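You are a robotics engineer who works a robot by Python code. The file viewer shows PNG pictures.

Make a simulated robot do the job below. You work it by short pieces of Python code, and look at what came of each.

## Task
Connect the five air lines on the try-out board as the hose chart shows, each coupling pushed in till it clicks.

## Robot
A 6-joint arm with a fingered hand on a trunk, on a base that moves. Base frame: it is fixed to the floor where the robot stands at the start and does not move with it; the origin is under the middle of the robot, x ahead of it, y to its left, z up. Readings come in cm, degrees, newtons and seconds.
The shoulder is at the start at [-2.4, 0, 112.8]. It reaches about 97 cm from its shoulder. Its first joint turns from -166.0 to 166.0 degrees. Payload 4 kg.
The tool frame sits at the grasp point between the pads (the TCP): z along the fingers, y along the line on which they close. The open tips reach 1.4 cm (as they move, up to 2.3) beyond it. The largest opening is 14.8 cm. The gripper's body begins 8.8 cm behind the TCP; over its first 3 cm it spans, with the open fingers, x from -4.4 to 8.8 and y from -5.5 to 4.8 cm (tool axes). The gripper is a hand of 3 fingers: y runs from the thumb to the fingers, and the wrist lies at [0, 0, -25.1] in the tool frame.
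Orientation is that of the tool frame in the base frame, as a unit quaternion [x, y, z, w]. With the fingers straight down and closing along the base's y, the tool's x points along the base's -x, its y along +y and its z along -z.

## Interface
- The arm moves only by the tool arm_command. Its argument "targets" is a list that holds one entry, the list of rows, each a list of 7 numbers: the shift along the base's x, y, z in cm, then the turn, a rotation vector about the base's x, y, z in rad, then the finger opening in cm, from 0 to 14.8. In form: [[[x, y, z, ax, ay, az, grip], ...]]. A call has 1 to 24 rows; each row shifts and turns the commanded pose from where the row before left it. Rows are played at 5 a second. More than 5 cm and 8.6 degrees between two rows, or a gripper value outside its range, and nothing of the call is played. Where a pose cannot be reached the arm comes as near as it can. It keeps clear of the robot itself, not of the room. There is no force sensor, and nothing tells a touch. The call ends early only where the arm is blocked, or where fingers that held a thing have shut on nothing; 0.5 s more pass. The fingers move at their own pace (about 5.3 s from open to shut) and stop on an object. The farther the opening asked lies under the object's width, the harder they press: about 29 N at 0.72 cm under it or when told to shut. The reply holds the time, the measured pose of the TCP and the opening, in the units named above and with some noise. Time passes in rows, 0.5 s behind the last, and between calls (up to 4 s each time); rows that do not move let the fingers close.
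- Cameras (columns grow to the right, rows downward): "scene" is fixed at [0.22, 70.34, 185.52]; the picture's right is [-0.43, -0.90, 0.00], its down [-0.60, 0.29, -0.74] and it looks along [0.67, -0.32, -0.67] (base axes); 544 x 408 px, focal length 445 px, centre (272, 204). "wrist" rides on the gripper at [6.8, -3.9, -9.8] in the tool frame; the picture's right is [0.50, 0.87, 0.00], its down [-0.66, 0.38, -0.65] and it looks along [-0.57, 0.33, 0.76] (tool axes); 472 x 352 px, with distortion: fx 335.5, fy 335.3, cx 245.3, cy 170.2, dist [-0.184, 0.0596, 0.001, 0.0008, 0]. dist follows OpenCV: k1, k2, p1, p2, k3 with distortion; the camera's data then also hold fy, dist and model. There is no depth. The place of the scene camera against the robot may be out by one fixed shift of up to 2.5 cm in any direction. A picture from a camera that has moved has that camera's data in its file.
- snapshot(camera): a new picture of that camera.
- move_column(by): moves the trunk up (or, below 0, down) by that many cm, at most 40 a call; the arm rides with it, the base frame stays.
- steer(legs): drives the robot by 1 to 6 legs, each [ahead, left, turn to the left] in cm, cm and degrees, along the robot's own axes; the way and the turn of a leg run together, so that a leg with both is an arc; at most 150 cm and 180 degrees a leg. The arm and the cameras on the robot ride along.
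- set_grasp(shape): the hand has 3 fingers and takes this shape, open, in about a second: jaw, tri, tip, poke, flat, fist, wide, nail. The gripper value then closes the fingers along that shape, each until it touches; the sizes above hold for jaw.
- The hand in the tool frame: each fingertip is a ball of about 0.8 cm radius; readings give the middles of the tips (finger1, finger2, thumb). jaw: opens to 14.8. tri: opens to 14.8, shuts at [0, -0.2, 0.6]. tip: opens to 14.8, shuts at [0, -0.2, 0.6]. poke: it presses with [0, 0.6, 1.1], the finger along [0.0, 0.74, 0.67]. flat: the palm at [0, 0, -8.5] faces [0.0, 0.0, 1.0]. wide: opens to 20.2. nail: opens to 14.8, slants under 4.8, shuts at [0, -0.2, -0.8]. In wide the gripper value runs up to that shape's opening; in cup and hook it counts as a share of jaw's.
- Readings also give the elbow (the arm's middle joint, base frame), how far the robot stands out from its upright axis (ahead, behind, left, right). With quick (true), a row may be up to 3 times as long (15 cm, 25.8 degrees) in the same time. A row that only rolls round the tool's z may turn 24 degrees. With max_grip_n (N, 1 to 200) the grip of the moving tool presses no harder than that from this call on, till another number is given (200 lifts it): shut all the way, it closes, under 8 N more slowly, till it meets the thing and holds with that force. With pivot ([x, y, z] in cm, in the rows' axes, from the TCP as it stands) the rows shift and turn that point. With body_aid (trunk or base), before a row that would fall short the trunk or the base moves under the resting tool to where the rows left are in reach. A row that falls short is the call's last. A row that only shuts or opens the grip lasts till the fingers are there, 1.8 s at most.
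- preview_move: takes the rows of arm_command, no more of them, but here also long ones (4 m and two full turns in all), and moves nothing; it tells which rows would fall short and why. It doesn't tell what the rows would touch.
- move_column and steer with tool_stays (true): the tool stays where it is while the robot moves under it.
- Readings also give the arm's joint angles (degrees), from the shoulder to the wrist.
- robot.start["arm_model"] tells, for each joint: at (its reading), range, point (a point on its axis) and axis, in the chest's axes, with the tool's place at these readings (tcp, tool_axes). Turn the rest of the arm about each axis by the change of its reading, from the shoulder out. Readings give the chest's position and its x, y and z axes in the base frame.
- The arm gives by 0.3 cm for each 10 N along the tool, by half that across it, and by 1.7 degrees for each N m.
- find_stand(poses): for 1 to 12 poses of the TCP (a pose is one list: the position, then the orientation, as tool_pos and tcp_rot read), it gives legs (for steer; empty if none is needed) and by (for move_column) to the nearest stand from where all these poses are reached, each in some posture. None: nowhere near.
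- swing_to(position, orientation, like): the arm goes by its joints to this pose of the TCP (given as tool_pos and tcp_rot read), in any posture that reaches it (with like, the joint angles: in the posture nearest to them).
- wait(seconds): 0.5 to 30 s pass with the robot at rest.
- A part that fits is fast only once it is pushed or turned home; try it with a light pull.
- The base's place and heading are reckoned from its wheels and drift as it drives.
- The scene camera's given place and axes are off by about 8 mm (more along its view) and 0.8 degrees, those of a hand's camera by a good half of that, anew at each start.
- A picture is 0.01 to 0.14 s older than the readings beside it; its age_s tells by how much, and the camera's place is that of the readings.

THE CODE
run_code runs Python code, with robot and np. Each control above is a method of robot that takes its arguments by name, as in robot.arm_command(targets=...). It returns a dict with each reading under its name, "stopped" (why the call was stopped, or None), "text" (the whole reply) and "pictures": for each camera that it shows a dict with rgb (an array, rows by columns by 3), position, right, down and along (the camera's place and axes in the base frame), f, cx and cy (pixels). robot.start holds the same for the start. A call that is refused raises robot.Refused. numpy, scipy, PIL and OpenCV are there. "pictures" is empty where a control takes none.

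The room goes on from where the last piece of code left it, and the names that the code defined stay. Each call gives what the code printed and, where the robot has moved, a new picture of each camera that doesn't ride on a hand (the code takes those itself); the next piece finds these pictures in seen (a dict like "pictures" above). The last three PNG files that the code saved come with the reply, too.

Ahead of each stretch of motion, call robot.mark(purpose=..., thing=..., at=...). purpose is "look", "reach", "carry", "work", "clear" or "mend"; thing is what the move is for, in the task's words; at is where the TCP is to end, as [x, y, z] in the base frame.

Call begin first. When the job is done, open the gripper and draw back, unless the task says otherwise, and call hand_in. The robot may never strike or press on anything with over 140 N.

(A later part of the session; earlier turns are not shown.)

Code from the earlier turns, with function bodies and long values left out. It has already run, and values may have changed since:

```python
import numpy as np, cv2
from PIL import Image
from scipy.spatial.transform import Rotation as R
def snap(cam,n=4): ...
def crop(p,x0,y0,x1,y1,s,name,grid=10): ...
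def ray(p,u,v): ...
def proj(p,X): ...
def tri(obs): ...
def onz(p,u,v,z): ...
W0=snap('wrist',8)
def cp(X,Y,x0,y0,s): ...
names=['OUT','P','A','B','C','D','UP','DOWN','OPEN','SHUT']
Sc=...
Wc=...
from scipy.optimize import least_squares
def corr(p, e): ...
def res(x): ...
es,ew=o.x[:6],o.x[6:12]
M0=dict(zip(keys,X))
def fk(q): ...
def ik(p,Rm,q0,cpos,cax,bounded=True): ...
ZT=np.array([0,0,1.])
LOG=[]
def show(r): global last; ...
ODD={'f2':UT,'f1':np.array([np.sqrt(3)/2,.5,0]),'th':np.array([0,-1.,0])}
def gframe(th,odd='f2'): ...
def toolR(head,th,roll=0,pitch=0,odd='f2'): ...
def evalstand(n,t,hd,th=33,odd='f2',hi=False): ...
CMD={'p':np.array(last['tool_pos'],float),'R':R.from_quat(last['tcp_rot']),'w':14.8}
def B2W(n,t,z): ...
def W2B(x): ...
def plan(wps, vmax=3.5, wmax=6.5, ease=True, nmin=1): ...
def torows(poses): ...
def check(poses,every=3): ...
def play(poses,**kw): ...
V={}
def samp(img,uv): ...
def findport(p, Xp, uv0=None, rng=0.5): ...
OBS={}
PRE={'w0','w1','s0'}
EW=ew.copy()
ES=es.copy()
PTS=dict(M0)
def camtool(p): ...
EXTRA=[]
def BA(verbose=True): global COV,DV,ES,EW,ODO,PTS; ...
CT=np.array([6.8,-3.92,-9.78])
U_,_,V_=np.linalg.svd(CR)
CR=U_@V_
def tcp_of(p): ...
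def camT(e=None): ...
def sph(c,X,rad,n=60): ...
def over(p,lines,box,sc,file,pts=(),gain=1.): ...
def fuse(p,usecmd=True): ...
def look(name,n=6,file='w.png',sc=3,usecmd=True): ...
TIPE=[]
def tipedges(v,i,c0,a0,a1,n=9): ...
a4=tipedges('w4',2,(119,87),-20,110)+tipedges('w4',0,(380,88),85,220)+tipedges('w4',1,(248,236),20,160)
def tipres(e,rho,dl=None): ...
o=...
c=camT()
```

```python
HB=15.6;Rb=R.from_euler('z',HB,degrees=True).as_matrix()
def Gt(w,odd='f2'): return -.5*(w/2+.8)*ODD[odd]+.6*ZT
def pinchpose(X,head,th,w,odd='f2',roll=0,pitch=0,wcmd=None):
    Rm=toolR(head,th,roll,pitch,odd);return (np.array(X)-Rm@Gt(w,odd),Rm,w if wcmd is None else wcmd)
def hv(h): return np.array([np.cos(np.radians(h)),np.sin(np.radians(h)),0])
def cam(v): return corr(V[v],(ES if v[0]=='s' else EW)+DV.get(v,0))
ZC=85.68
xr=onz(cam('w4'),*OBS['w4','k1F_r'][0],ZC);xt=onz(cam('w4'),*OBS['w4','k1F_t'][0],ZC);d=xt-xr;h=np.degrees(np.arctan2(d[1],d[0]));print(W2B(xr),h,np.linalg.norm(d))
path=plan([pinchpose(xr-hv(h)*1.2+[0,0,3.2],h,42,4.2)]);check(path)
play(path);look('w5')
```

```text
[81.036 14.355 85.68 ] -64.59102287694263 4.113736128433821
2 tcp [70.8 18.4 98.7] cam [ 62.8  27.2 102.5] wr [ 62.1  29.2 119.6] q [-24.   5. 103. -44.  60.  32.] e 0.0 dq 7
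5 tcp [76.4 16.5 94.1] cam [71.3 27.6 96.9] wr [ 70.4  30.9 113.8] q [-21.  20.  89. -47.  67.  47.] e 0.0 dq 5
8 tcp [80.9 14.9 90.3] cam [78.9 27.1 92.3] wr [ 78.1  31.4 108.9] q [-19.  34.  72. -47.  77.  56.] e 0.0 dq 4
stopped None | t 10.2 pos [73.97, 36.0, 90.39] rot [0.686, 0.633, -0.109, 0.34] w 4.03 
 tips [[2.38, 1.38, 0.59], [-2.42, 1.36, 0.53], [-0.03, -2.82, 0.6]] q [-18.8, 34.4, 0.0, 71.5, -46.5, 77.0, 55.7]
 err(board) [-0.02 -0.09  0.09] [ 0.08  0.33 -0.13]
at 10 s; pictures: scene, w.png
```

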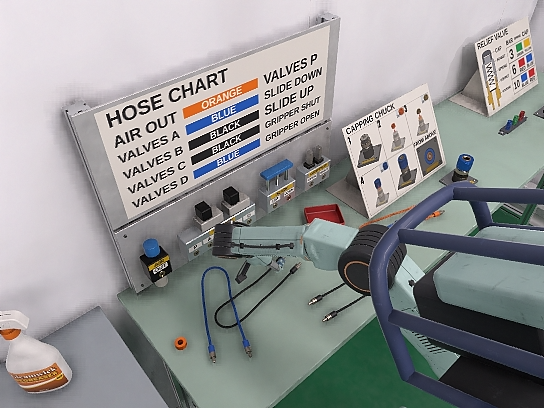

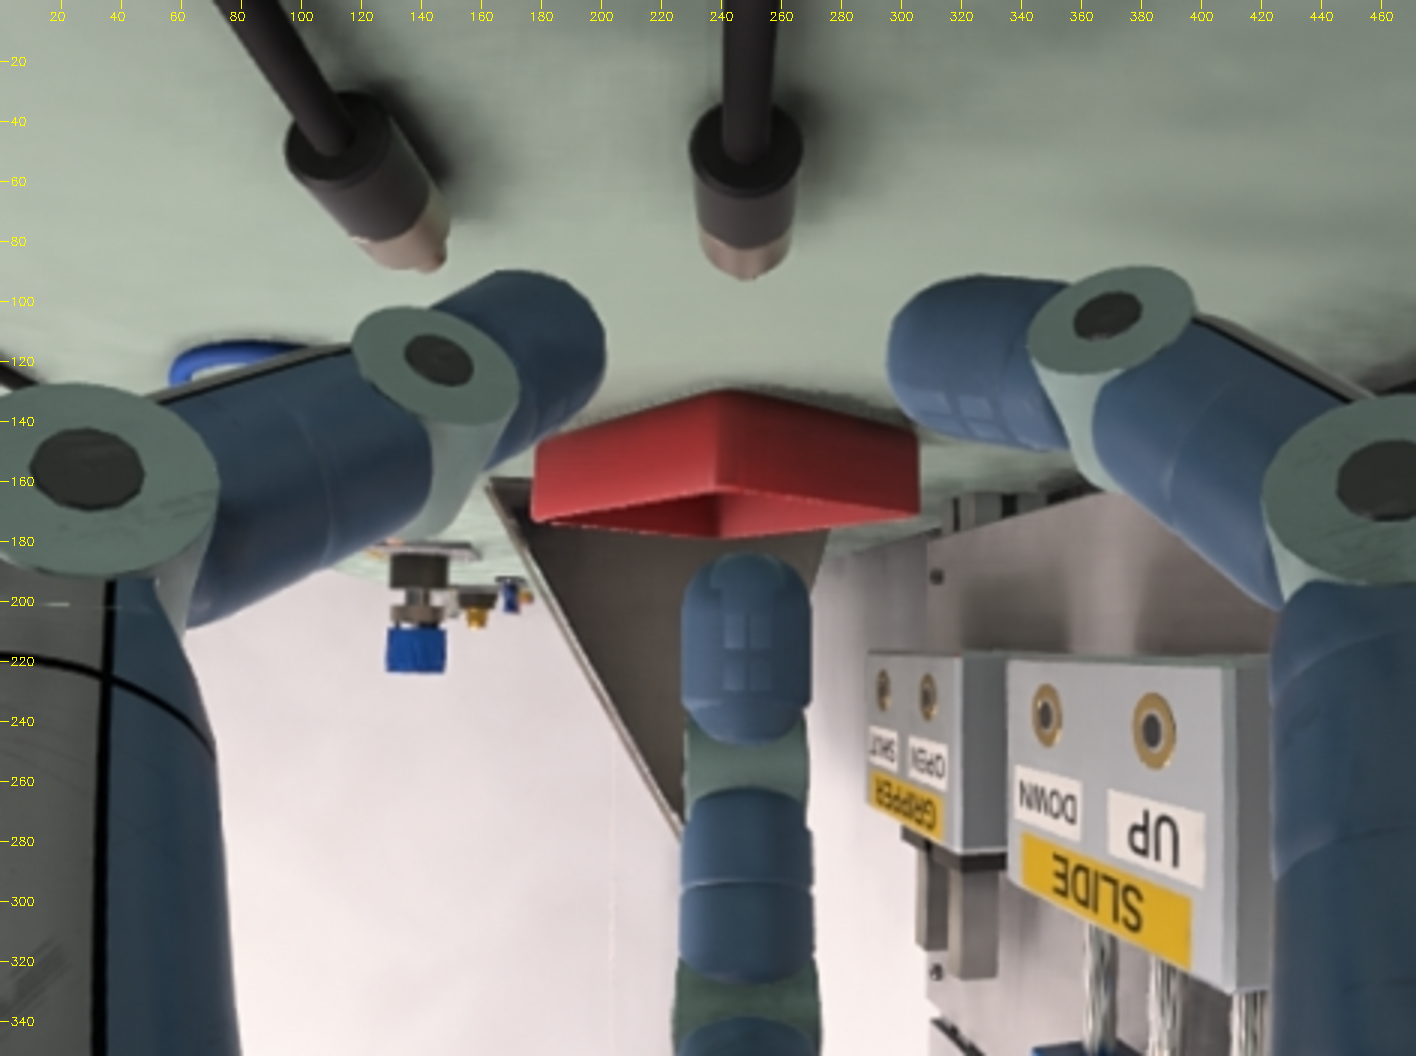

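```python
def addports(v,ns,rng=.4,sig=.3):
    c=cam(v)
    for n in ns:
        u,sc,_=findport(c,PTS[n],None,rng);print(n,(u-proj(c,PTS[n])[0]).round(1),round(sc,2),end=' | ')
        if sc<.35:OBS[v,n]=(u,sig)
    print()
addports('w5',['UP','DOWN','OPEN','SHUT'])
a5=tipedges('w5',2,(176,116),-25,100)+tipedges('w5',0,(321,118),85,215)+tipedges('w5',1,(248,205),-5,20,2)
BA(False)
DIM=dict(r=.7,L1=2.,L2=3.2,L3=4.4,rn=.35,rm=.7)
def axv(h,pt=0): return np.array([np.cos(np.radians(h))*np.cos(np.radians(pt)),np.sin(np.radians(h))*np.cos(np.radians(pt)),np.sin(np.radians(pt))])
def cyl_samples(C,X,a,D):
    # returns list of (s-key or s, radius key, angle, kind)
    v=C-X;sc=v@a;e1=v-sc*a;dist=np.linalg.norm(e1);e1/=dist;e2=np.cross(a,e1)
    P=[];T=[];K=[]
    def pt(s_,r_,an): return X+s_*a+r_*(np.cos(an)*e1+np.sin(an)*e2)
    for s0,s1,r_,n,k in[(0,D['L1'],D['r'],8,'s'),(D['L1'],D['L2'],D['rm'],5,'m'),(D['L2'],D['L3'],D['rn'],5,'n')]:
        an=np.arccos(min(r_/dist,1))
        for sg in(1,-1):
            for f_ in (np.arange(n)+.5)/n: P.append(pt(s0+f_*(s1-s0),r_,sg*an));T.append(a);K.append(k)
    for s_,r_,n,k in[(0,D['r'],28,'R'),(D['L1'],D['r'],28,'B'),(D['L2'],D['rm'],28,'F'),(D['L3'],D['rn'],12,'T')]:
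        for an in (np.arange(n)+.5)/n*2*np.pi:
            facing=np.cos(an)>r_/dist+.1
            ok={'R':(sc<0 and not facing) or (sc>=0 and facing),'B':facing,'F':(facing and sc<s_) or (sc>=s_ and not facing),'T':(facing and sc<s_) or (sc>=s_ and not facing)}[k]
            P.append(pt(s_,r_,an));T.append(-np.sin(an)*e1+np.cos(an)*e2);K.append(k if ok else '-')
    return np.array(P),np.array(T),np.array(K)
def visible(C,P,X,a,D,occ=()):
    ts=np.r_[-np.arange(.15,5,.1),np.arange(.15,9,.1)];d=C-P;d/=np.linalg.norm(d,axis=1)[:,None]
    Q=P[:,None]+ts[None,:,None]*d[:,None];s_=(Q-X)@a;rad=np.linalg.norm(Q-X-s_[...,None]*a,axis=2);fr=ts>0
    hid=(((s_>0)&(s_<D['L2'])&(rad<D['rm']-.03)&fr)|((s_<0)&(s_>-3)&(rad<.42))|((s_>D['L2'])&(s_<D['L3'])&(rad<D['rn']-.03))).any(1)
    for c_,r_ in occ: hid|=((np.linalg.norm(Q-c_,axis=2)<r_)&fr).any(1)
    return ~hid
def edges(c,X,a,D,k,occ=(),kinds=None):
    P,T,K=cyl_samples(c['position'],X,a,D);m=(K!='-')&visible(c['position'],P,X,a,D,occ)
    if kinds: m&=np.isin(K,list(kinds))
    u=proj(c,P);t=proj(c,P+.01*T)-u;nn=np.stack([-t[:,1],t[:,0]],1);nn/=np.linalg.norm(nn,axis=1)[:,None]
    H,Wd=c['rgb'].shape[:2];m&=(u[:,0]>2)&(u[:,0]<Wd-3)&(u[:,1]>2)&(u[:,1]<H-3)
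    ss=np.arange(-k,k+.01,.1);E=np.zeros_like(u);img=c['rgb'].astype(float)
    uv=(u[:,None]+ss[None,:,None]*nn[:,None]);nr=np.repeat(nn,len(ss),0);uv=uv.reshape(-1,2)
    g=np.linalg.norm(samp(img,uv+.9*nr)-samp(img,uv-.9*nr),axis=1).reshape(len(u),-1)
    j=np.argmax(g*np.exp(-.5*(ss/k)**2),1)
    for i in range(len(u)):
        while 0<j[i]<len(ss)-1 and max(g[i,j[i]-1],g[i,j[i]+1])>g[i,j[i]]: j[i]+=1 if g[i,j[i]+1]>g[i,j[i]-1] else -1
    m&=(j>0)&(j<len(ss)-1)&(g[np.arange(len(u)),j]>12)
    return m,u+ss[j][:,None]*nn,nn
def fitc(cams,par,x0,prior,ks=(4,2.5,1.5),occ=(),kinds=None,sig=.5):
    # par(x)->(X,a,D)
    x=np.array(x0,float)
    for k in ks:
        X,a,D=par(x);ee=[edges(c,X,a,D,k,occ,kinds) for c in cams]
        def f(x):
            X,a,D=par(x);r=[]
            for c,(m,E,nn) in zip(cams,ee):
                P=cyl_samples(c['position'],X,a,D)[0];e=((proj(c,P)-E)*nn).sum(1)[m]/sig
                r.append(np.sign(e)*np.sqrt(np.log1p(e**2)))
            return np.concatenate(r+[prior(x)])
        o=least_squares(f,x,method='lm',diff_step=1e-6,x_scale=1.) if False else least_squares(lambda y:f(y-10),x+10,method='lm');x=o.x-10
    sd=np.sqrt(np.diag(np.linalg.pinv(o.jac.T@o.jac)))
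    return x,sd,ee,float(np.sqrt(np.mean(o.fun**2)))
def drawc(c,X,a,D,e,file,pad=14,extra=(),gain=1.3,size=800):
    e1=np.cross(a,[.1,.2,1]);e1/=np.linalg.norm(e1);e2=np.cross(a,e1);an=np.linspace(0,2*np.pi,50)
    L=[proj(c,X+s_*a+r_*(np.outer(np.cos(an),e1)+np.outer(np.sin(an),e2))) for s_,r_ in[(0,D['r']),(D['L1'],D['r']),(D['L2'],D['rm']),(D['L3'],D['rn'])]]
    al=np.vstack(L+list(extra));lo=al.min(0)-pad;hi=al.max(0)+pad
    over(c,L+list(extra),(*lo,*hi),max(2,int(size/(hi-lo).max())),file,e[1][e[0]] if e else (),gain)
def hcat(files,out):
    ims=[Image.open(f).convert('RGB') for f in files];W_=sum(i.width for i in ims);im=Image.new('RGB',(W_,max(i.height for i in ims)));x=0
    for i in ims: im.paste(i,(x,0));x+=i.width
    im.save(out)
RES={}
for key,uv5,out in[('k1F',cp(747,148,0,0,3),'a.png'),('k1N',cp(338,138,0,0,3),'b.png')]:
    cs=[cam(v) for v in('w3','w4','w5')]
    X,e=tri([(cs[0],*OBS['w3',key+'_r'][0]),(cs[1],*OBS['w4',key+'_r'][0]),(cs[2],*uv5)]);print(W2B(X),e)
    par=lambda x:(x[:3],axv(x[3],x[4]),dict(zip(DIM,x[5:])))
    x0=np.r_[X,-63,0,list(DIM.values())]
    x,sd,ee,rms=fitc(cs,par,x0,lambda x:(x[5:]-x0[5:])/.2);print(key,W2B(x[:3]),x[3:],'\n',sd,rms);RES[key]=x
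    for i,c in enumerate(cs):drawc(c,*par(x),ee[i],f't{i}.bmp',size=520)
    hcat([f't{i}.bmp' for i in range(3)],out)
```

```text
UP [-1.2  0.4] 0.2 | DOWN [-0.8  0.3] 0.22 | OPEN [-0.6 -0.1] 0.28 | SHUT [-0.5 -0.2] 0.32 | 
s0 0.21; w0 0.19; w1 0.09; w2 0.1; w3 0.12; w4 0.09; w5 0.08; 
cost 24.618825633980034 240 EW [-0.111 -0.089  0.961] [-0.044 -0.144 -0.266] sd [0.037 0.032 0.052] [0.093 0.131 0.098] odo [-0.062 -0.261 -0.007]
board heading 15.53234957818924
[80.959 14.347 85.829] [0.03875869689091318, 0.04323632783625402, 0.08194861019594755]
k1F [80.999 14.244 85.746] [-64.476   2.435   0.725   1.68    2.844   4.08    0.261   0.718] 
 [0.014 0.021 0.015 0.239 0.398 0.005 0.029 0.032 0.045 0.015 0.007] 0.692111526379388
[75.689 13.832 85.785] [0.059351004946285105, 0.03479530034125358, 0.07430407226799313]
k1N [75.646 13.783 85.75 ] [-63.899   1.228   0.739   1.682   2.907   4.133   0.305   0.745] 
 [0.012 0.021 0.01  0.238 0.302 0.005 0.028 0.034 0.039 0.016 0.007] 0.6701572099897225
at 10 s; pictures: a.png, b.png
```

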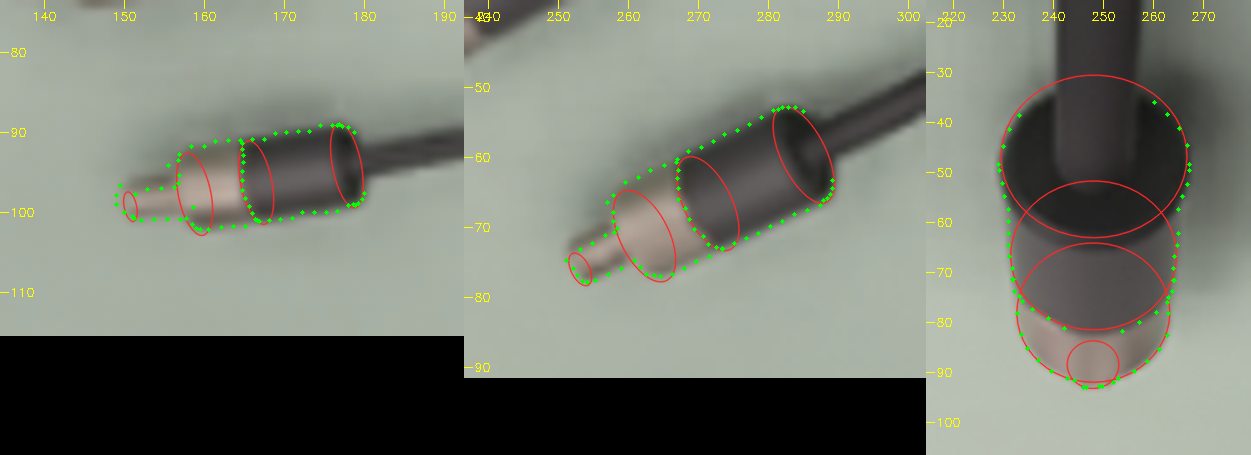

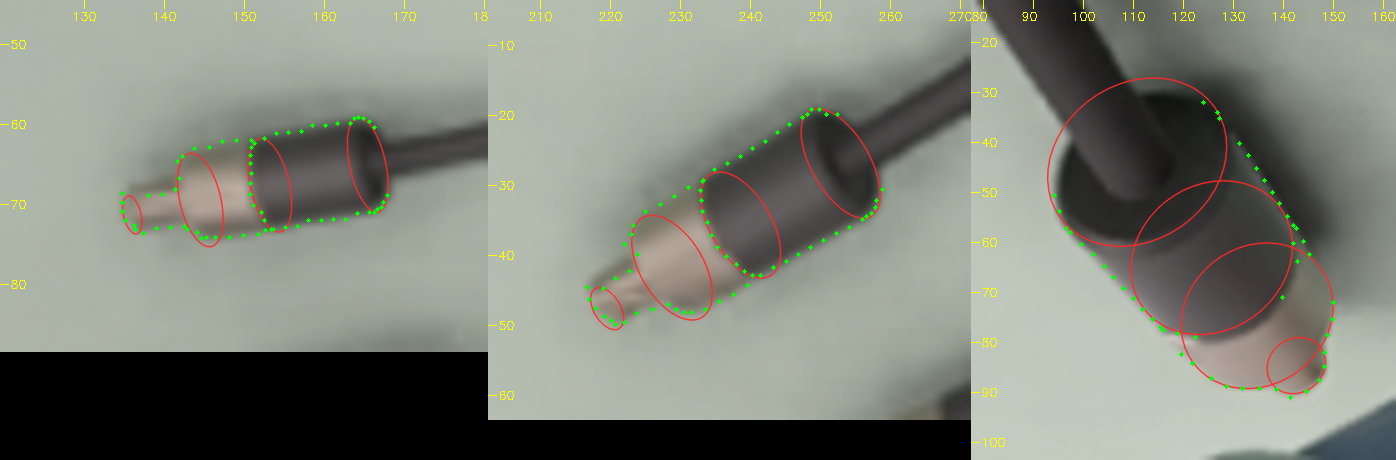

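```python
for key,out in[('k1F','a.png'),('k1N','b.png')]:
    cs=[cam(v) for v in('w3','w4','w5')]
    par=lambda x:(x[:3],axv(x[3],0),dict(zip(DIM,x[4:])))
    x0=np.r_[RES[key][:3]+axv(-64)*.12+[0,0,.03],RES[key][3],.71,1.6,2.75,4.0,.32,.69]
    x,sd,ee,rms=fitc(cs,par,x0,lambda x:(x[4:]-x0[4:])/.1,ks=(2.5,2,1.5,1.5));print(key,W2B(x[:3]),x[3:],'\n',sd,rms);RES[key+'2']=x
    for i,c in enumerate(cs):drawc(c,*par(x),ee[i],f't{i}.bmp',size=520,gain=1.6)
    hcat([f't{i}.bmp' for i in range(3)],out)
S=snap('scene',4);crop(S,200,210,320,300,9,'c.png')
```

```text
k1F [81.006 14.214 85.79 ] [-64.657   0.726   1.634   2.847   3.999   0.383   0.728] 
 [0.012 0.02  0.009 0.231 0.005 0.028 0.033 0.036 0.015 0.007] 0.6008706411495759
k1N [75.677 13.72  85.775] [-64.875   0.74    1.608   2.813   3.988   0.381   0.745] 
 [0.012 0.02  0.006 0.231 0.005 0.027 0.032 0.034 0.013 0.007] 0.6194738985311274
at 10 s; pictures: a.png, b.png, c.png
```

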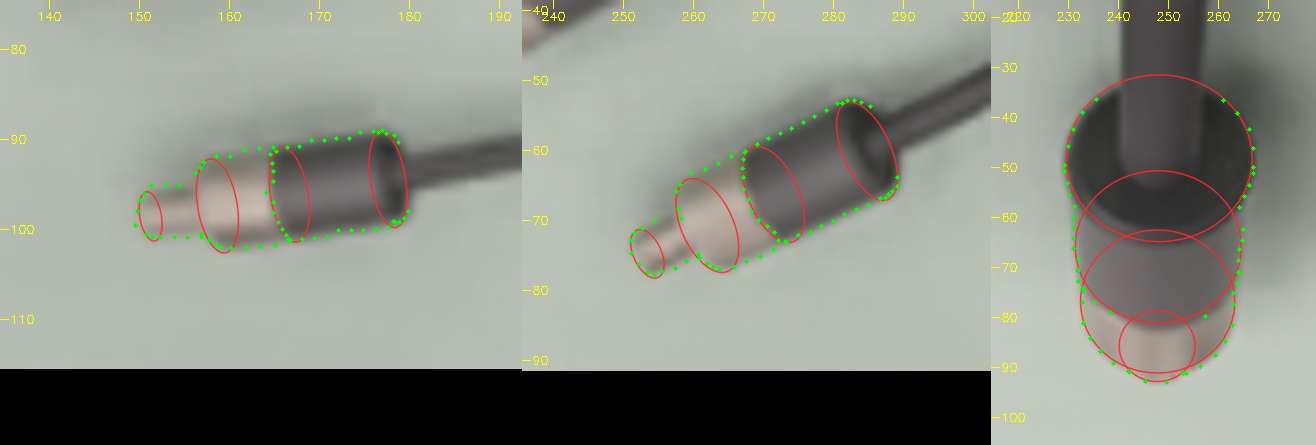

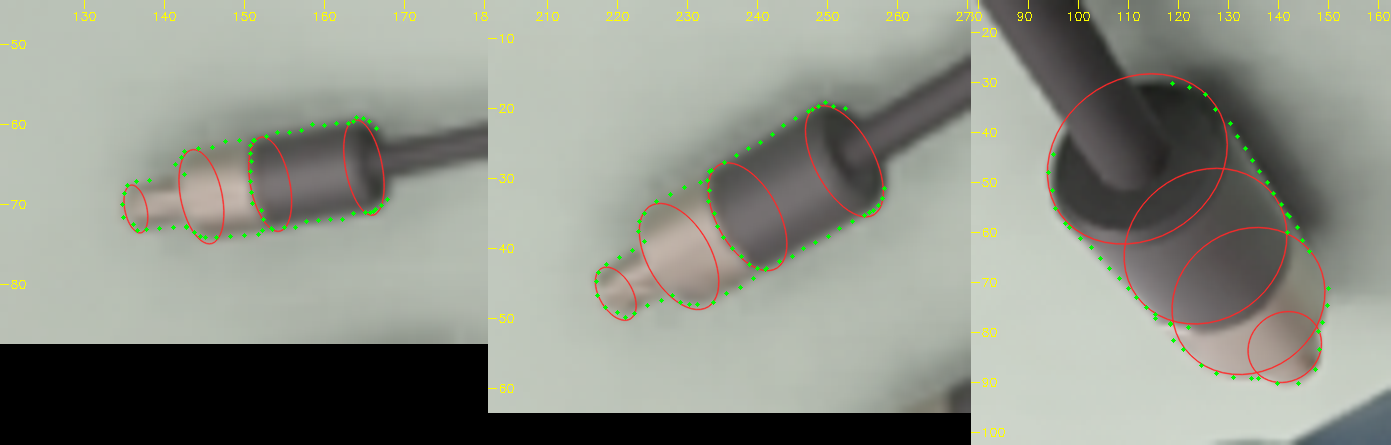

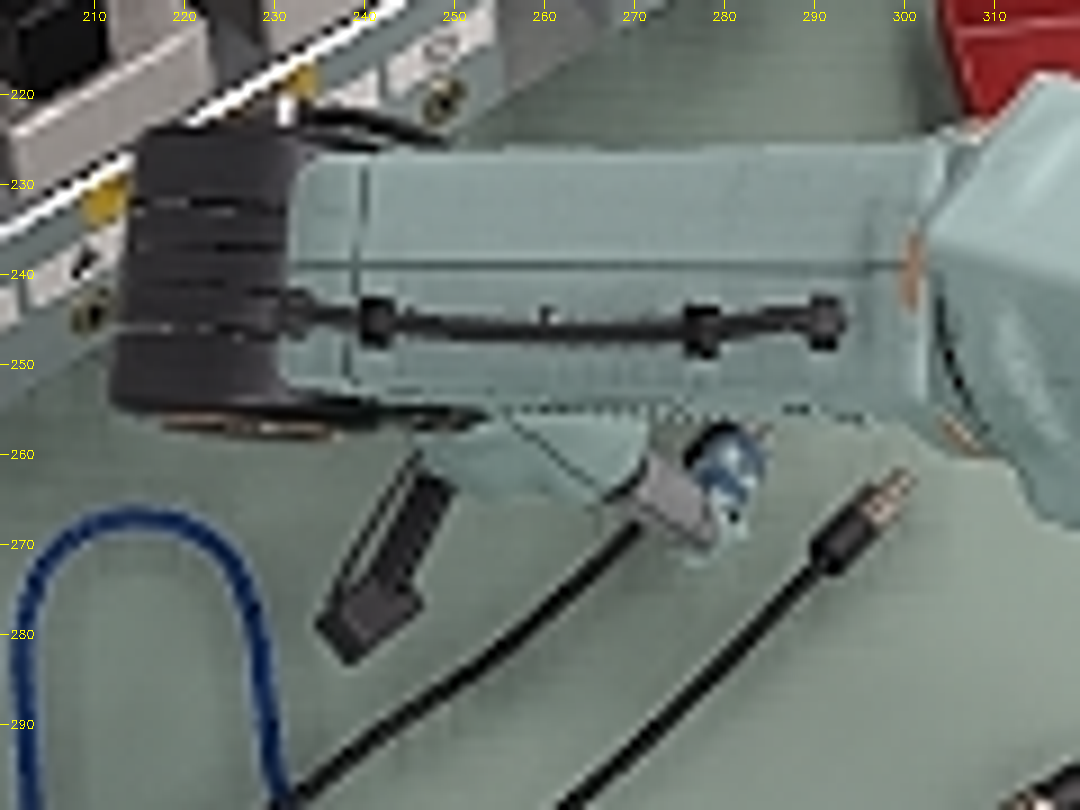

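```python
DIM=dict(r=.725,L1=1.62,L2=2.83,L3=4.0,rn=.37,rm=.72)
ZC=85.78;TH=47;SP=.42
Xc=RES['k1F2'][:3].copy();hc=RES['k1F2'][3]
G=Xc+hv(hc)*SP;G[2]=ZC+.12
path=plan([pinchpose(G+[0,0,1.2],hc,TH,3.4),pinchpose(G+[0,0,.1],hc,TH,3.0)],vmax=1.2);check(path,1)
play(path);p=look('w6',file=None)
addports('w6',['UP','DOWN','OPEN'])
c=cam('w6')
par=lambda x:(x[:3],axv(x[3],0),DIM)
x0=np.r_[Xc,hc]
def tipsW(p): return p['P']+p['Q'].apply(p['read']['fingertips'])
x,sd,ee,rms=fitc([c],par,x0,lambda x:(x-x0)/[.1,.1,.1,2],occ=[(t,.9) for t in tipsW(p)]);print(W2B(x[:3]),x[3],sd,rms,W2B(tipsW(p)))
drawc(c,*par(x),ee[0],'a.png',extra=[sph(c,t,.83) for t in tipsW(p)]);crop(p,0,0,472,352,3,'w.png',20)
```

```text
0 tcp [81.  14.3 89.9] cam [78.9 26.5 91.7] wr [ 78.1  31.2 108.2] q [-19.  35.  72. -48.  76.  57.] e 0.0 dq 2
1 tcp [81.1 13.5 89. ] cam [79.  25.8 90.2] wr [ 78.1  31.2 106.5] q [-19.  36.  73. -51.  76.  59.] e 0.0 dq 3
2 tcp [81.1 13.4 87.9] cam [79.  25.7 88.8] wr [ 78.   31.5 105. ] q [-19.  37.  73. -52.  76.  61.] e 0.0 dq 2
3 tcp [81.1 13.5 87.3] cam [79.  25.8 88.2] wr [ 78.   31.6 104.4] q [-19.  38.  74. -52.  76.  61.] e 0.0 dq 1
stopped None | t 11.4 pos [74.5, 34.77, 87.41] rot [0.675, 0.621, -0.118, 0.38] w 3.08 
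 tips [[1.86, 1.07, 0.59], [-1.96, 1.08, 0.54], [0.05, -2.32, 0.58]] q [-18.7, 37.3, 0.0, 73.8, -52.2, 75.6, 61.1]
 err(board) [-0.03 -0.01  0.16] [ 0.11 -0.08 -0.07]
UP [-1.  -1.2] 0.19 | DOWN [-0.7 -1. ] 0.22 | OPEN [-0.8 -1. ] 0.33 | 
[80.935 14.312 85.756] -64.23139090804099 [0.023 0.047 0.008 0.207] 0.5515746498216597 [[82.891 14.036 86.135]
 [81.385 11.522 88.585]
 [79.089 13.486 86.042]]
at 11 s; pictures: scene, a.png, w.png
```

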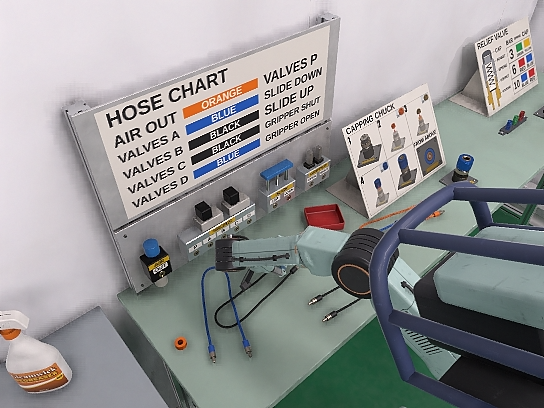

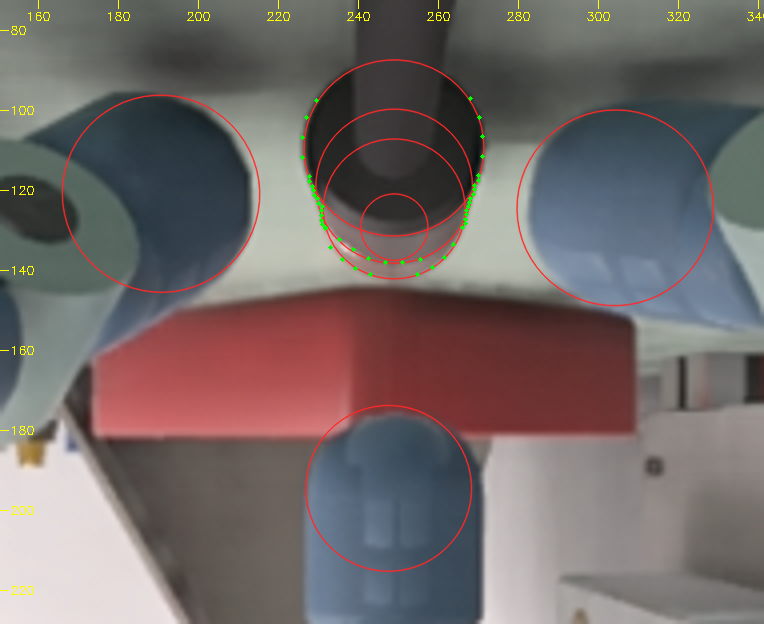

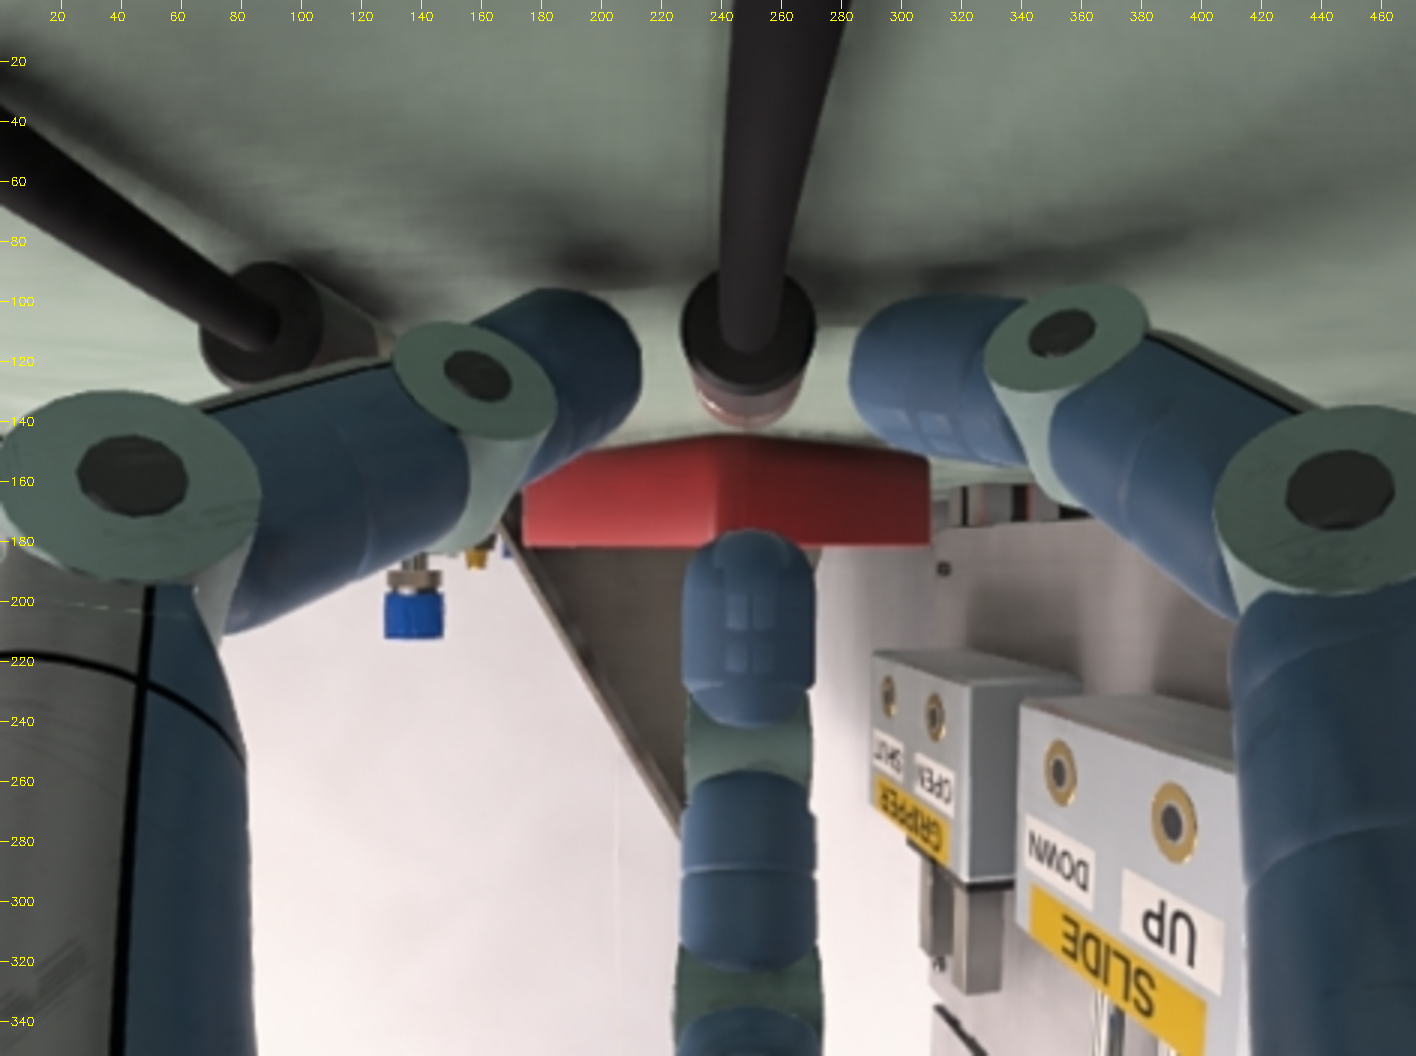

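```python
def PQ(t): return (t[0],R.from_matrix(t[1]),t[2])
G[2]=ZC+.02
path=[PQ(pinchpose(G+[0,0,dz],hc,TH,w,wcmd=wc)) for dz,w,wc in[(.06,2.6,2.5),(0,2.1,2.0),(0,1.85,1.4)]]
path.append((path[-1][0],path[-1][1],.7))
play(path);p=look('w7',file='w.png',usecmd=False);c=cam('w7')
print(W2B(tipsW(p)))
drawc(c,*par(x),None,'a.png',extra=[sph(c,t,.8) for t in tipsW(p)])
```

```text
stopped None | t 13.2 pos [74.31, 34.97, 86.93] rot [0.675, 0.621, -0.118, 0.38] w 1.31 
 tips [[0.49, 0.82, 0.41], [-0.56, 0.24, 0.25], [0.02, -1.29, 0.42]] q [-18.9, 37.6, 0.0, 73.9, -52.2, 75.5, 61.6]
 err(board) [-0.13  0.05  0.09] [ 0.11 -0.08 -0.07]
[[81.921 13.581 86.691]
 [80.958 13.108 87.25 ]
 [79.817 13.666 86.205]]
at 13 s; pictures: scene, w.png, a.png
```

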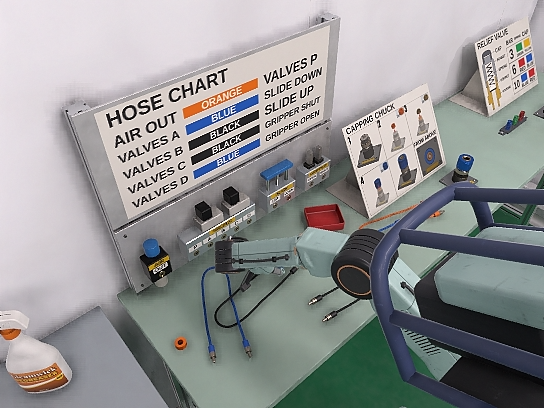

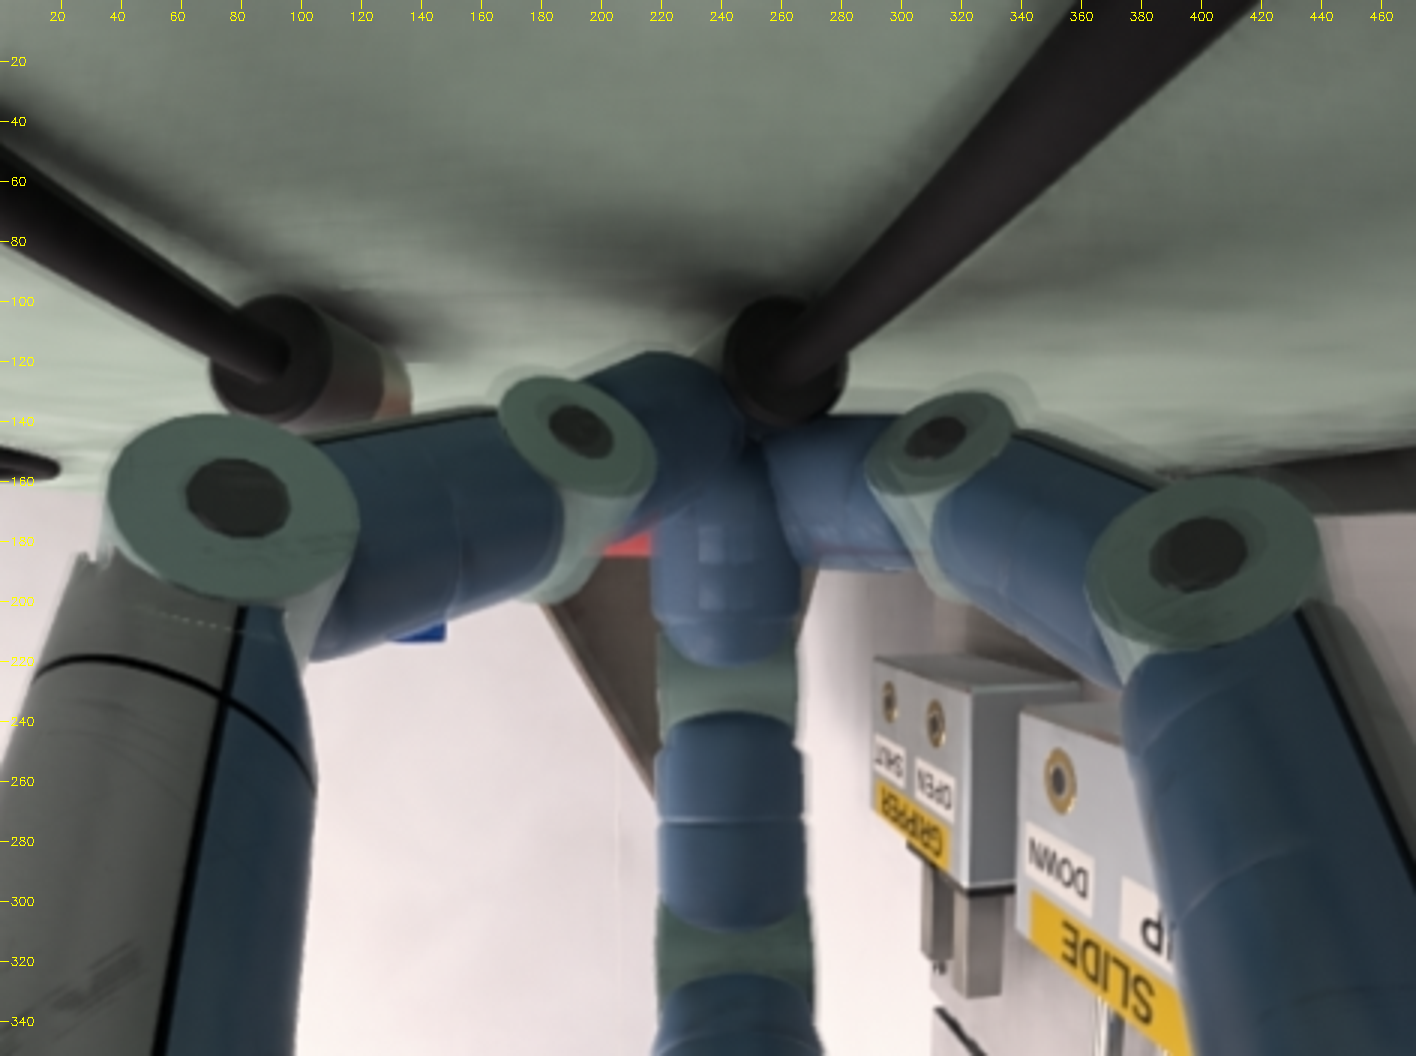

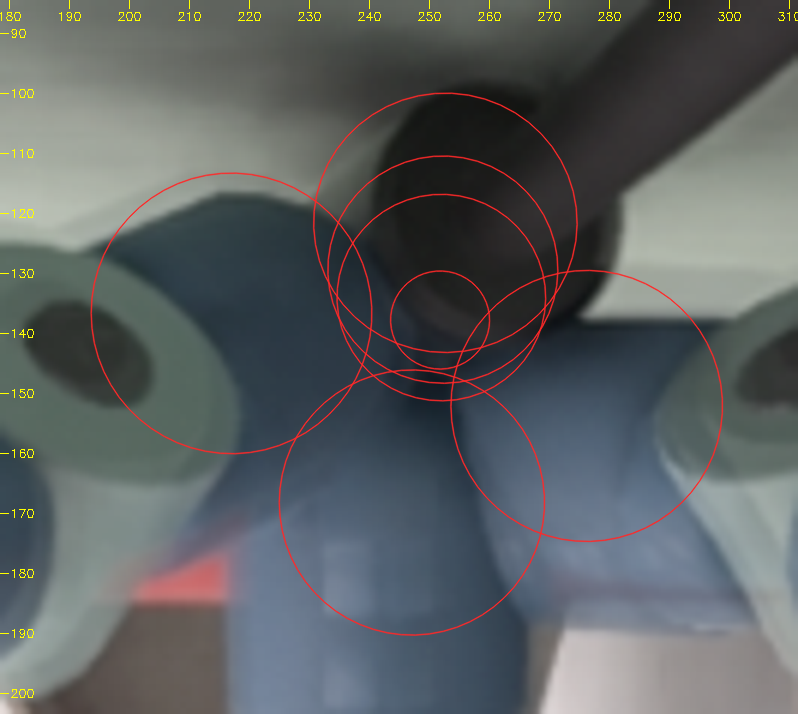

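```python
p=look('w8',file=None,usecmd=False);over(p,[],(0,0,472,352),3,'w.png',gain=1.6)
print(robot.snapshot(camera='wrist')['text']);print(last['text'])
print(robot.preview_move(targets=[[[0,0,1,0,0,0,3.]]])['text'])
```

```text
taken
clock: 13.2
tool_pos: [74.31, 34.97, 86.93]
tcp_rot: [0.675, 0.621, -0.118, 0.38]
width: 1.31
shape: jaw
fingertips: [[0.49, 0.82, 0.41], [-0.56, 0.24, 0.25], [0.02, -1.29, 0.42]]
joint angles: [-18.9, 37.6, 0.0, 73.9, -52.2, 75.5, 61.6]
elbow: [41.49, 32.97, 119.44]
joints allow a turn about the tool's z of: [110.0, -230.0]
trunk travel left (down, up): [-12.8, 18.9]
robot x, y, heading: [18.75, 18.1, 15.5]
stands out: [62.9, 31.7, 33.5, 26.0]
chest position: [12.22, 16.45, 98.5]
chest axes: [[0.9433, 0.2617, -0.2043], [-0.2673, 0.9636, 0.0], [0.1968, 0.0546, 0.9789]]
every row is in reach
fingertips at the last pose, as now bent (base frame): [[75.2, 34.8, 88.1], [74.1, 34.6, 88.2], [73.5, 34.6, 87.4]]
at 13 s; pictures: scene, w.png
```

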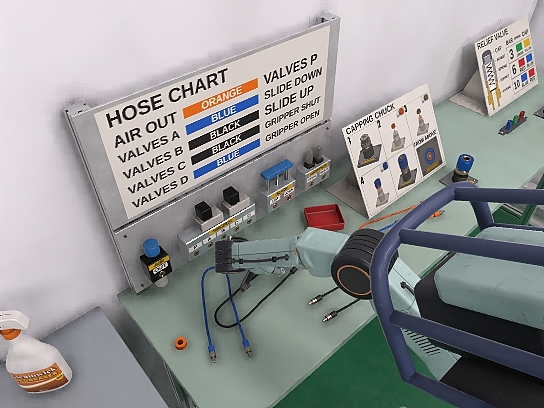

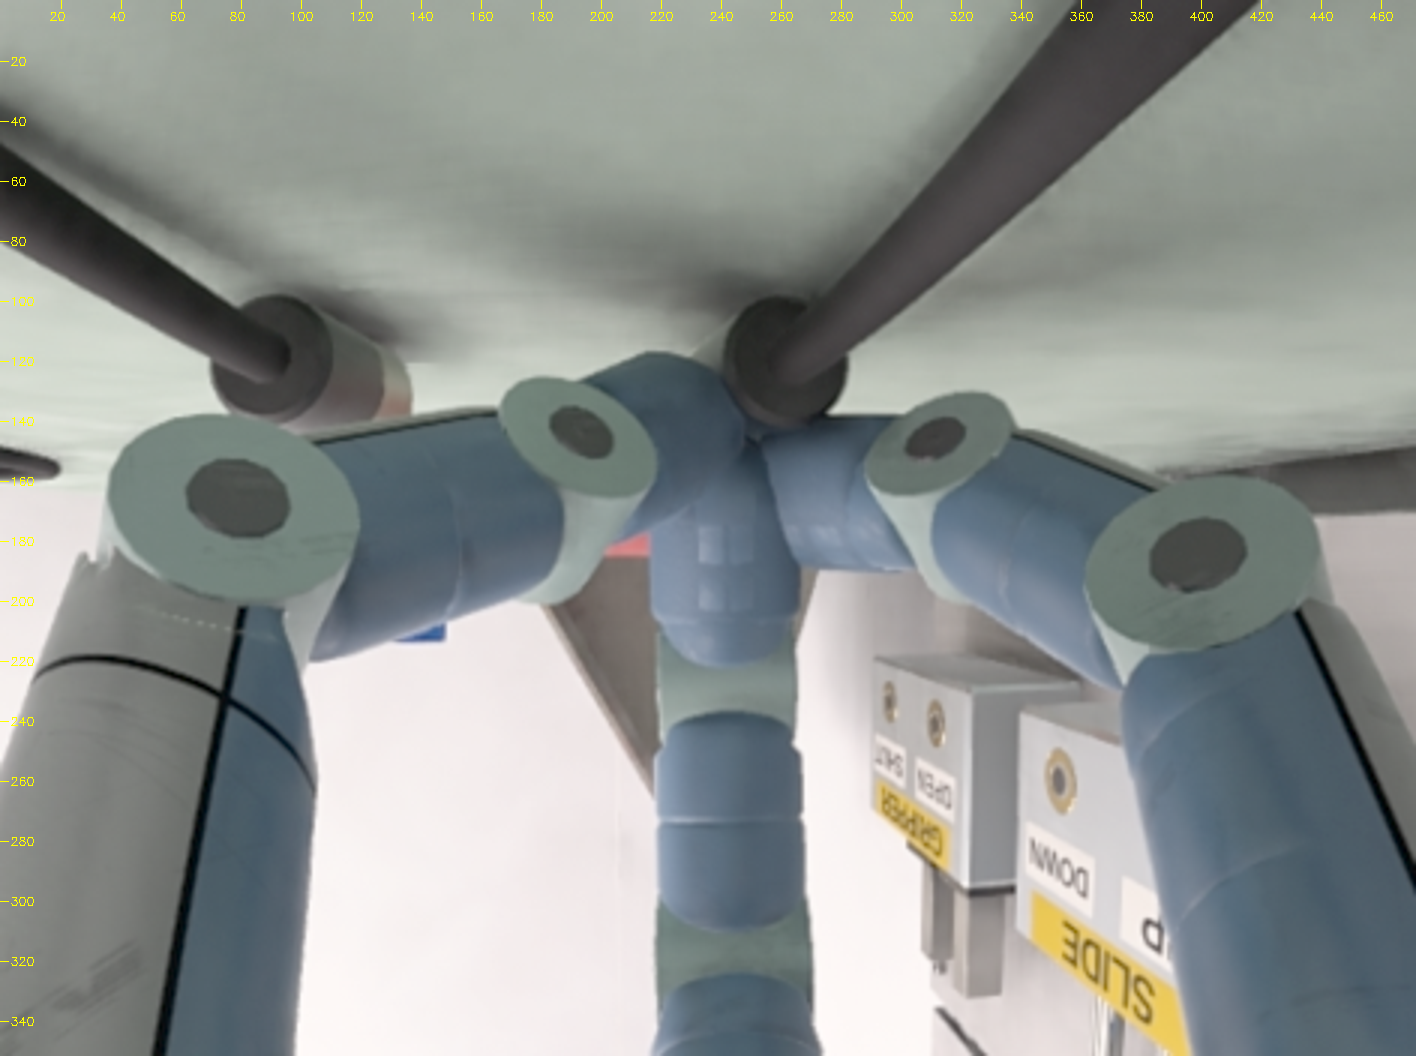

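```python
robot.mark(purpose='mend',thing='black air line, first coupling',at=[float(v) for v in CMD['p']])
def tipsT():
    # settled fingertips in the base frame, from a preview (nothing moves)
    import re,ast
    t=robot.preview_move(targets=[[[0,0,0,0,0,0,CMD['w']]]])['text'];return np.array(ast.literal_eval(t.split('(base frame): ')[1].split('\n')[0]))
print(CMD['R'].inv().apply(tipsT()-CMD['p']))
path=plan([pinchpose(G+[0,0,.9],hc-4,TH,3.6)]);print(len(path))
play(path);p=look('w9',file=None);over(p,[],(0,0,472,352),3,'w.png',gain=1.4)
```

```text
[[-0.134  0.788  0.166]
 [-0.566 -0.209 -0.115]
 [-0.178 -1.059  0.243]]
6
stopped None | t 15.0 pos [74.45, 34.73, 88.06] rot [0.696, 0.598, -0.13, 0.375] w 3.62 
 tips [[2.19, 1.32, 0.58], [-2.23, 1.35, 0.6], [0.04, -2.65, 0.63]] q [-18.4, 38.4, 0.0, 70.3, -50.3, 79.3, 61.2]
 err(board) [-0.07  0.07  0.  ] [ 0.23 -0.13  0.06]
at 15 s; pictures: scene, w.png
```

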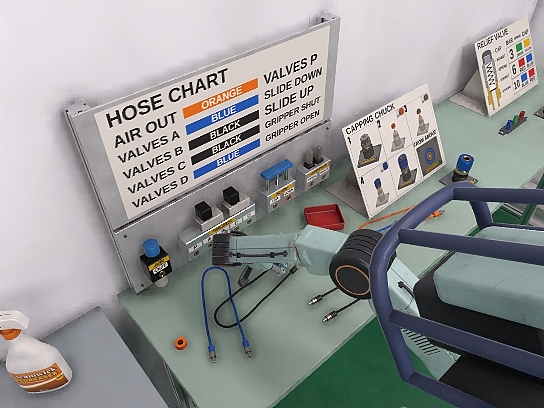

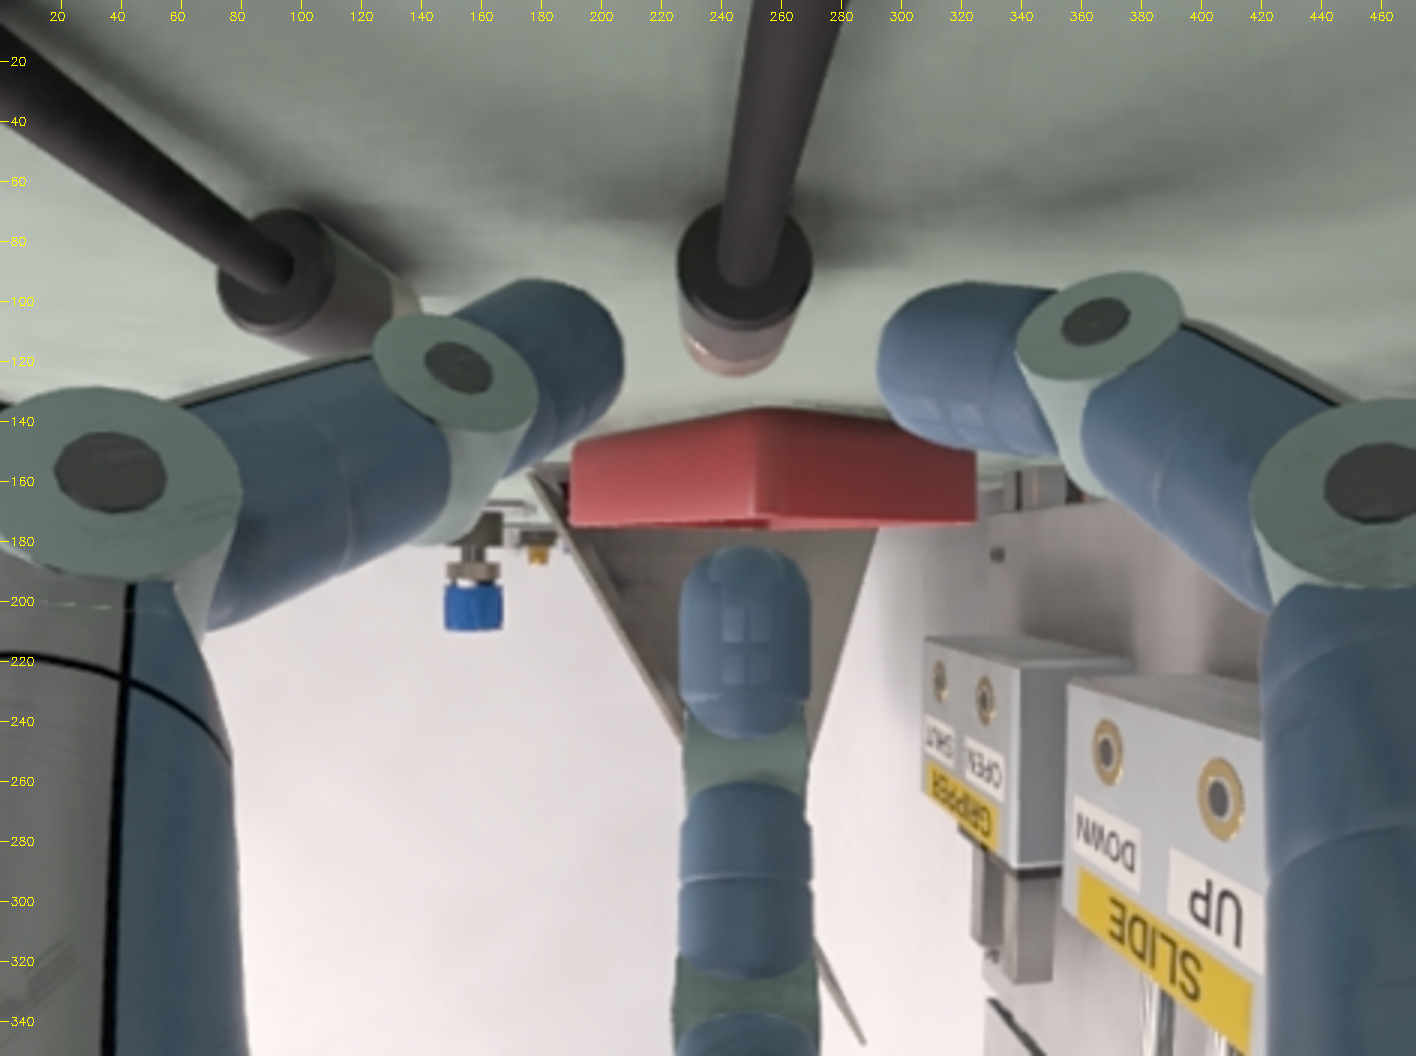

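```python
def fit_table(v,X0,h0,sd0=(.5,.5,.06,8),file='a.png',ks=(5,3,2,1.5),extra_views=()):
    p=V[v];c=cam(v);par=lambda x:(x[:3],axv(x[3],0),DIM);x0=np.r_[X0,h0]
    x,sd,ee,rms=fitc([c]+[cam(u) for u in extra_views],par,x0,lambda x:(x-x0)/sd0,ks=ks,occ=[(t,.9) for t in tipsW(p)])
    print('coupling',W2B(x[:3]),'heading',round(x[3],1),'sd',sd,'rms',round(rms,2),'n',ee[0][0].sum());drawc(c,*par(x),ee[0],file,size=600);return x
addports('w9',['UP','DOWN','OPEN']);BA(False)
x=fit_table('w9',onz(cam('w9'),*cp(745,266,0,0,3),ZC),-71)
```

```text
UP [ 0.2 -0.1] 0.21 | DOWN [ 0.  -0.3] 0.24 | OPEN [-0.2 -0.4] 0.3 | 
s0 0.2; w0 0.19; w1 0.09; w2 0.1; w3 0.12; w4 0.09; w5 0.08; w6 0.07; w9 0.09; 
cost 26.469293478190234 252 EW [-0.105 -0.095  0.956] [-0.073 -0.169 -0.23 ] sd [0.036 0.031 0.051] [0.088 0.124 0.094] odo [-0.017 -0.276 -0.007]
board heading 15.454715837691106
coupling [80.906 14.457 85.849] heading -71.2 sd [0.016 0.04  0.01  0.185] rms 0.52 n 54
at 15 s; pictures: a.png
```

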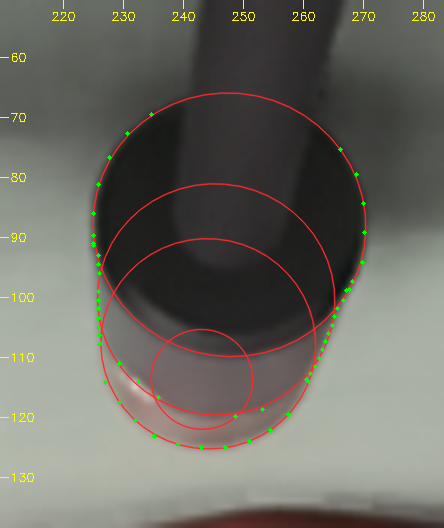

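```python
TH=50;SP=.6;Xc=x[:3].copy();hc=x[3];G=Xc+hv(hc)*SP;G[2]=ZC
path=[PQ(pinchpose(G+[0,0,dz],hc,TH,w,wcmd=wc)) for dz,w,wc in[(.4,3.1,3.2),(.05,2.6,2.8),(-.03,2.2,2.4)]]
play(path);p=look('w10',file=None,usecmd=False);c=cam('w10');print(W2B(tipsW(p)))
over(p,[],(150,70,350,230),5,'a.png',gain=1.4)
t=PQ(pinchpose(G,hc,TH,1.9,wcmd=1.2))
play([t,t,t],max_grip_n=6);p=look('w11',n=1,file=None,usecmd=False);p=look('w11',file=None,usecmd=False);print(W2B(tipsW(p)),CMD['R'].inv().apply(tipsT()-CMD['p']))
over(p,[],(150,70,350,230),5,'b.png',gain=1.4)
```

```text
stopped None | t 16.0 pos [74.29, 34.75, 86.86] rot [0.699, 0.576, -0.149, 0.396] w 2.38 
 tips [[1.25, 0.82, 0.3], [-1.18, 0.53, 0.27], [-0.03, -1.61, 0.45]] q [-19.2, 41.9, 0.0, 67.4, -51.9, 82.9, 64.0]
 err(board) [-0.05 -0.21 -0.  ] [-0.08  0.08  0.12]
[[82.234 13.815 86.178]
 [80.845 12.497 87.702]
 [79.497 13.607 86.004]]
stopped None | t 17.6 pos [74.27, 34.79, 86.87] rot [0.699, 0.576, -0.149, 0.396] w 1.71 
 tips [[1.28, 0.78, 0.61], [-1.05, 0.6, 0.42], [-0.08, -1.62, 0.52]] q [-19.3, 41.9, 0.0, 67.4, -51.8, 82.9, 64.0]
 err(board) [-0.06 -0.22  0.03] [-0.08  0.08  0.12]
[[82.212 13.647 85.93 ]
 [80.961 12.48  87.533]
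 [79.454 13.568 85.976]] [[ 1.084  0.721  0.612]
 [-1.275  0.54   0.449]
 [-0.162 -1.662  0.477]]
at 18 s; pictures: scene, a.png, b.png
```

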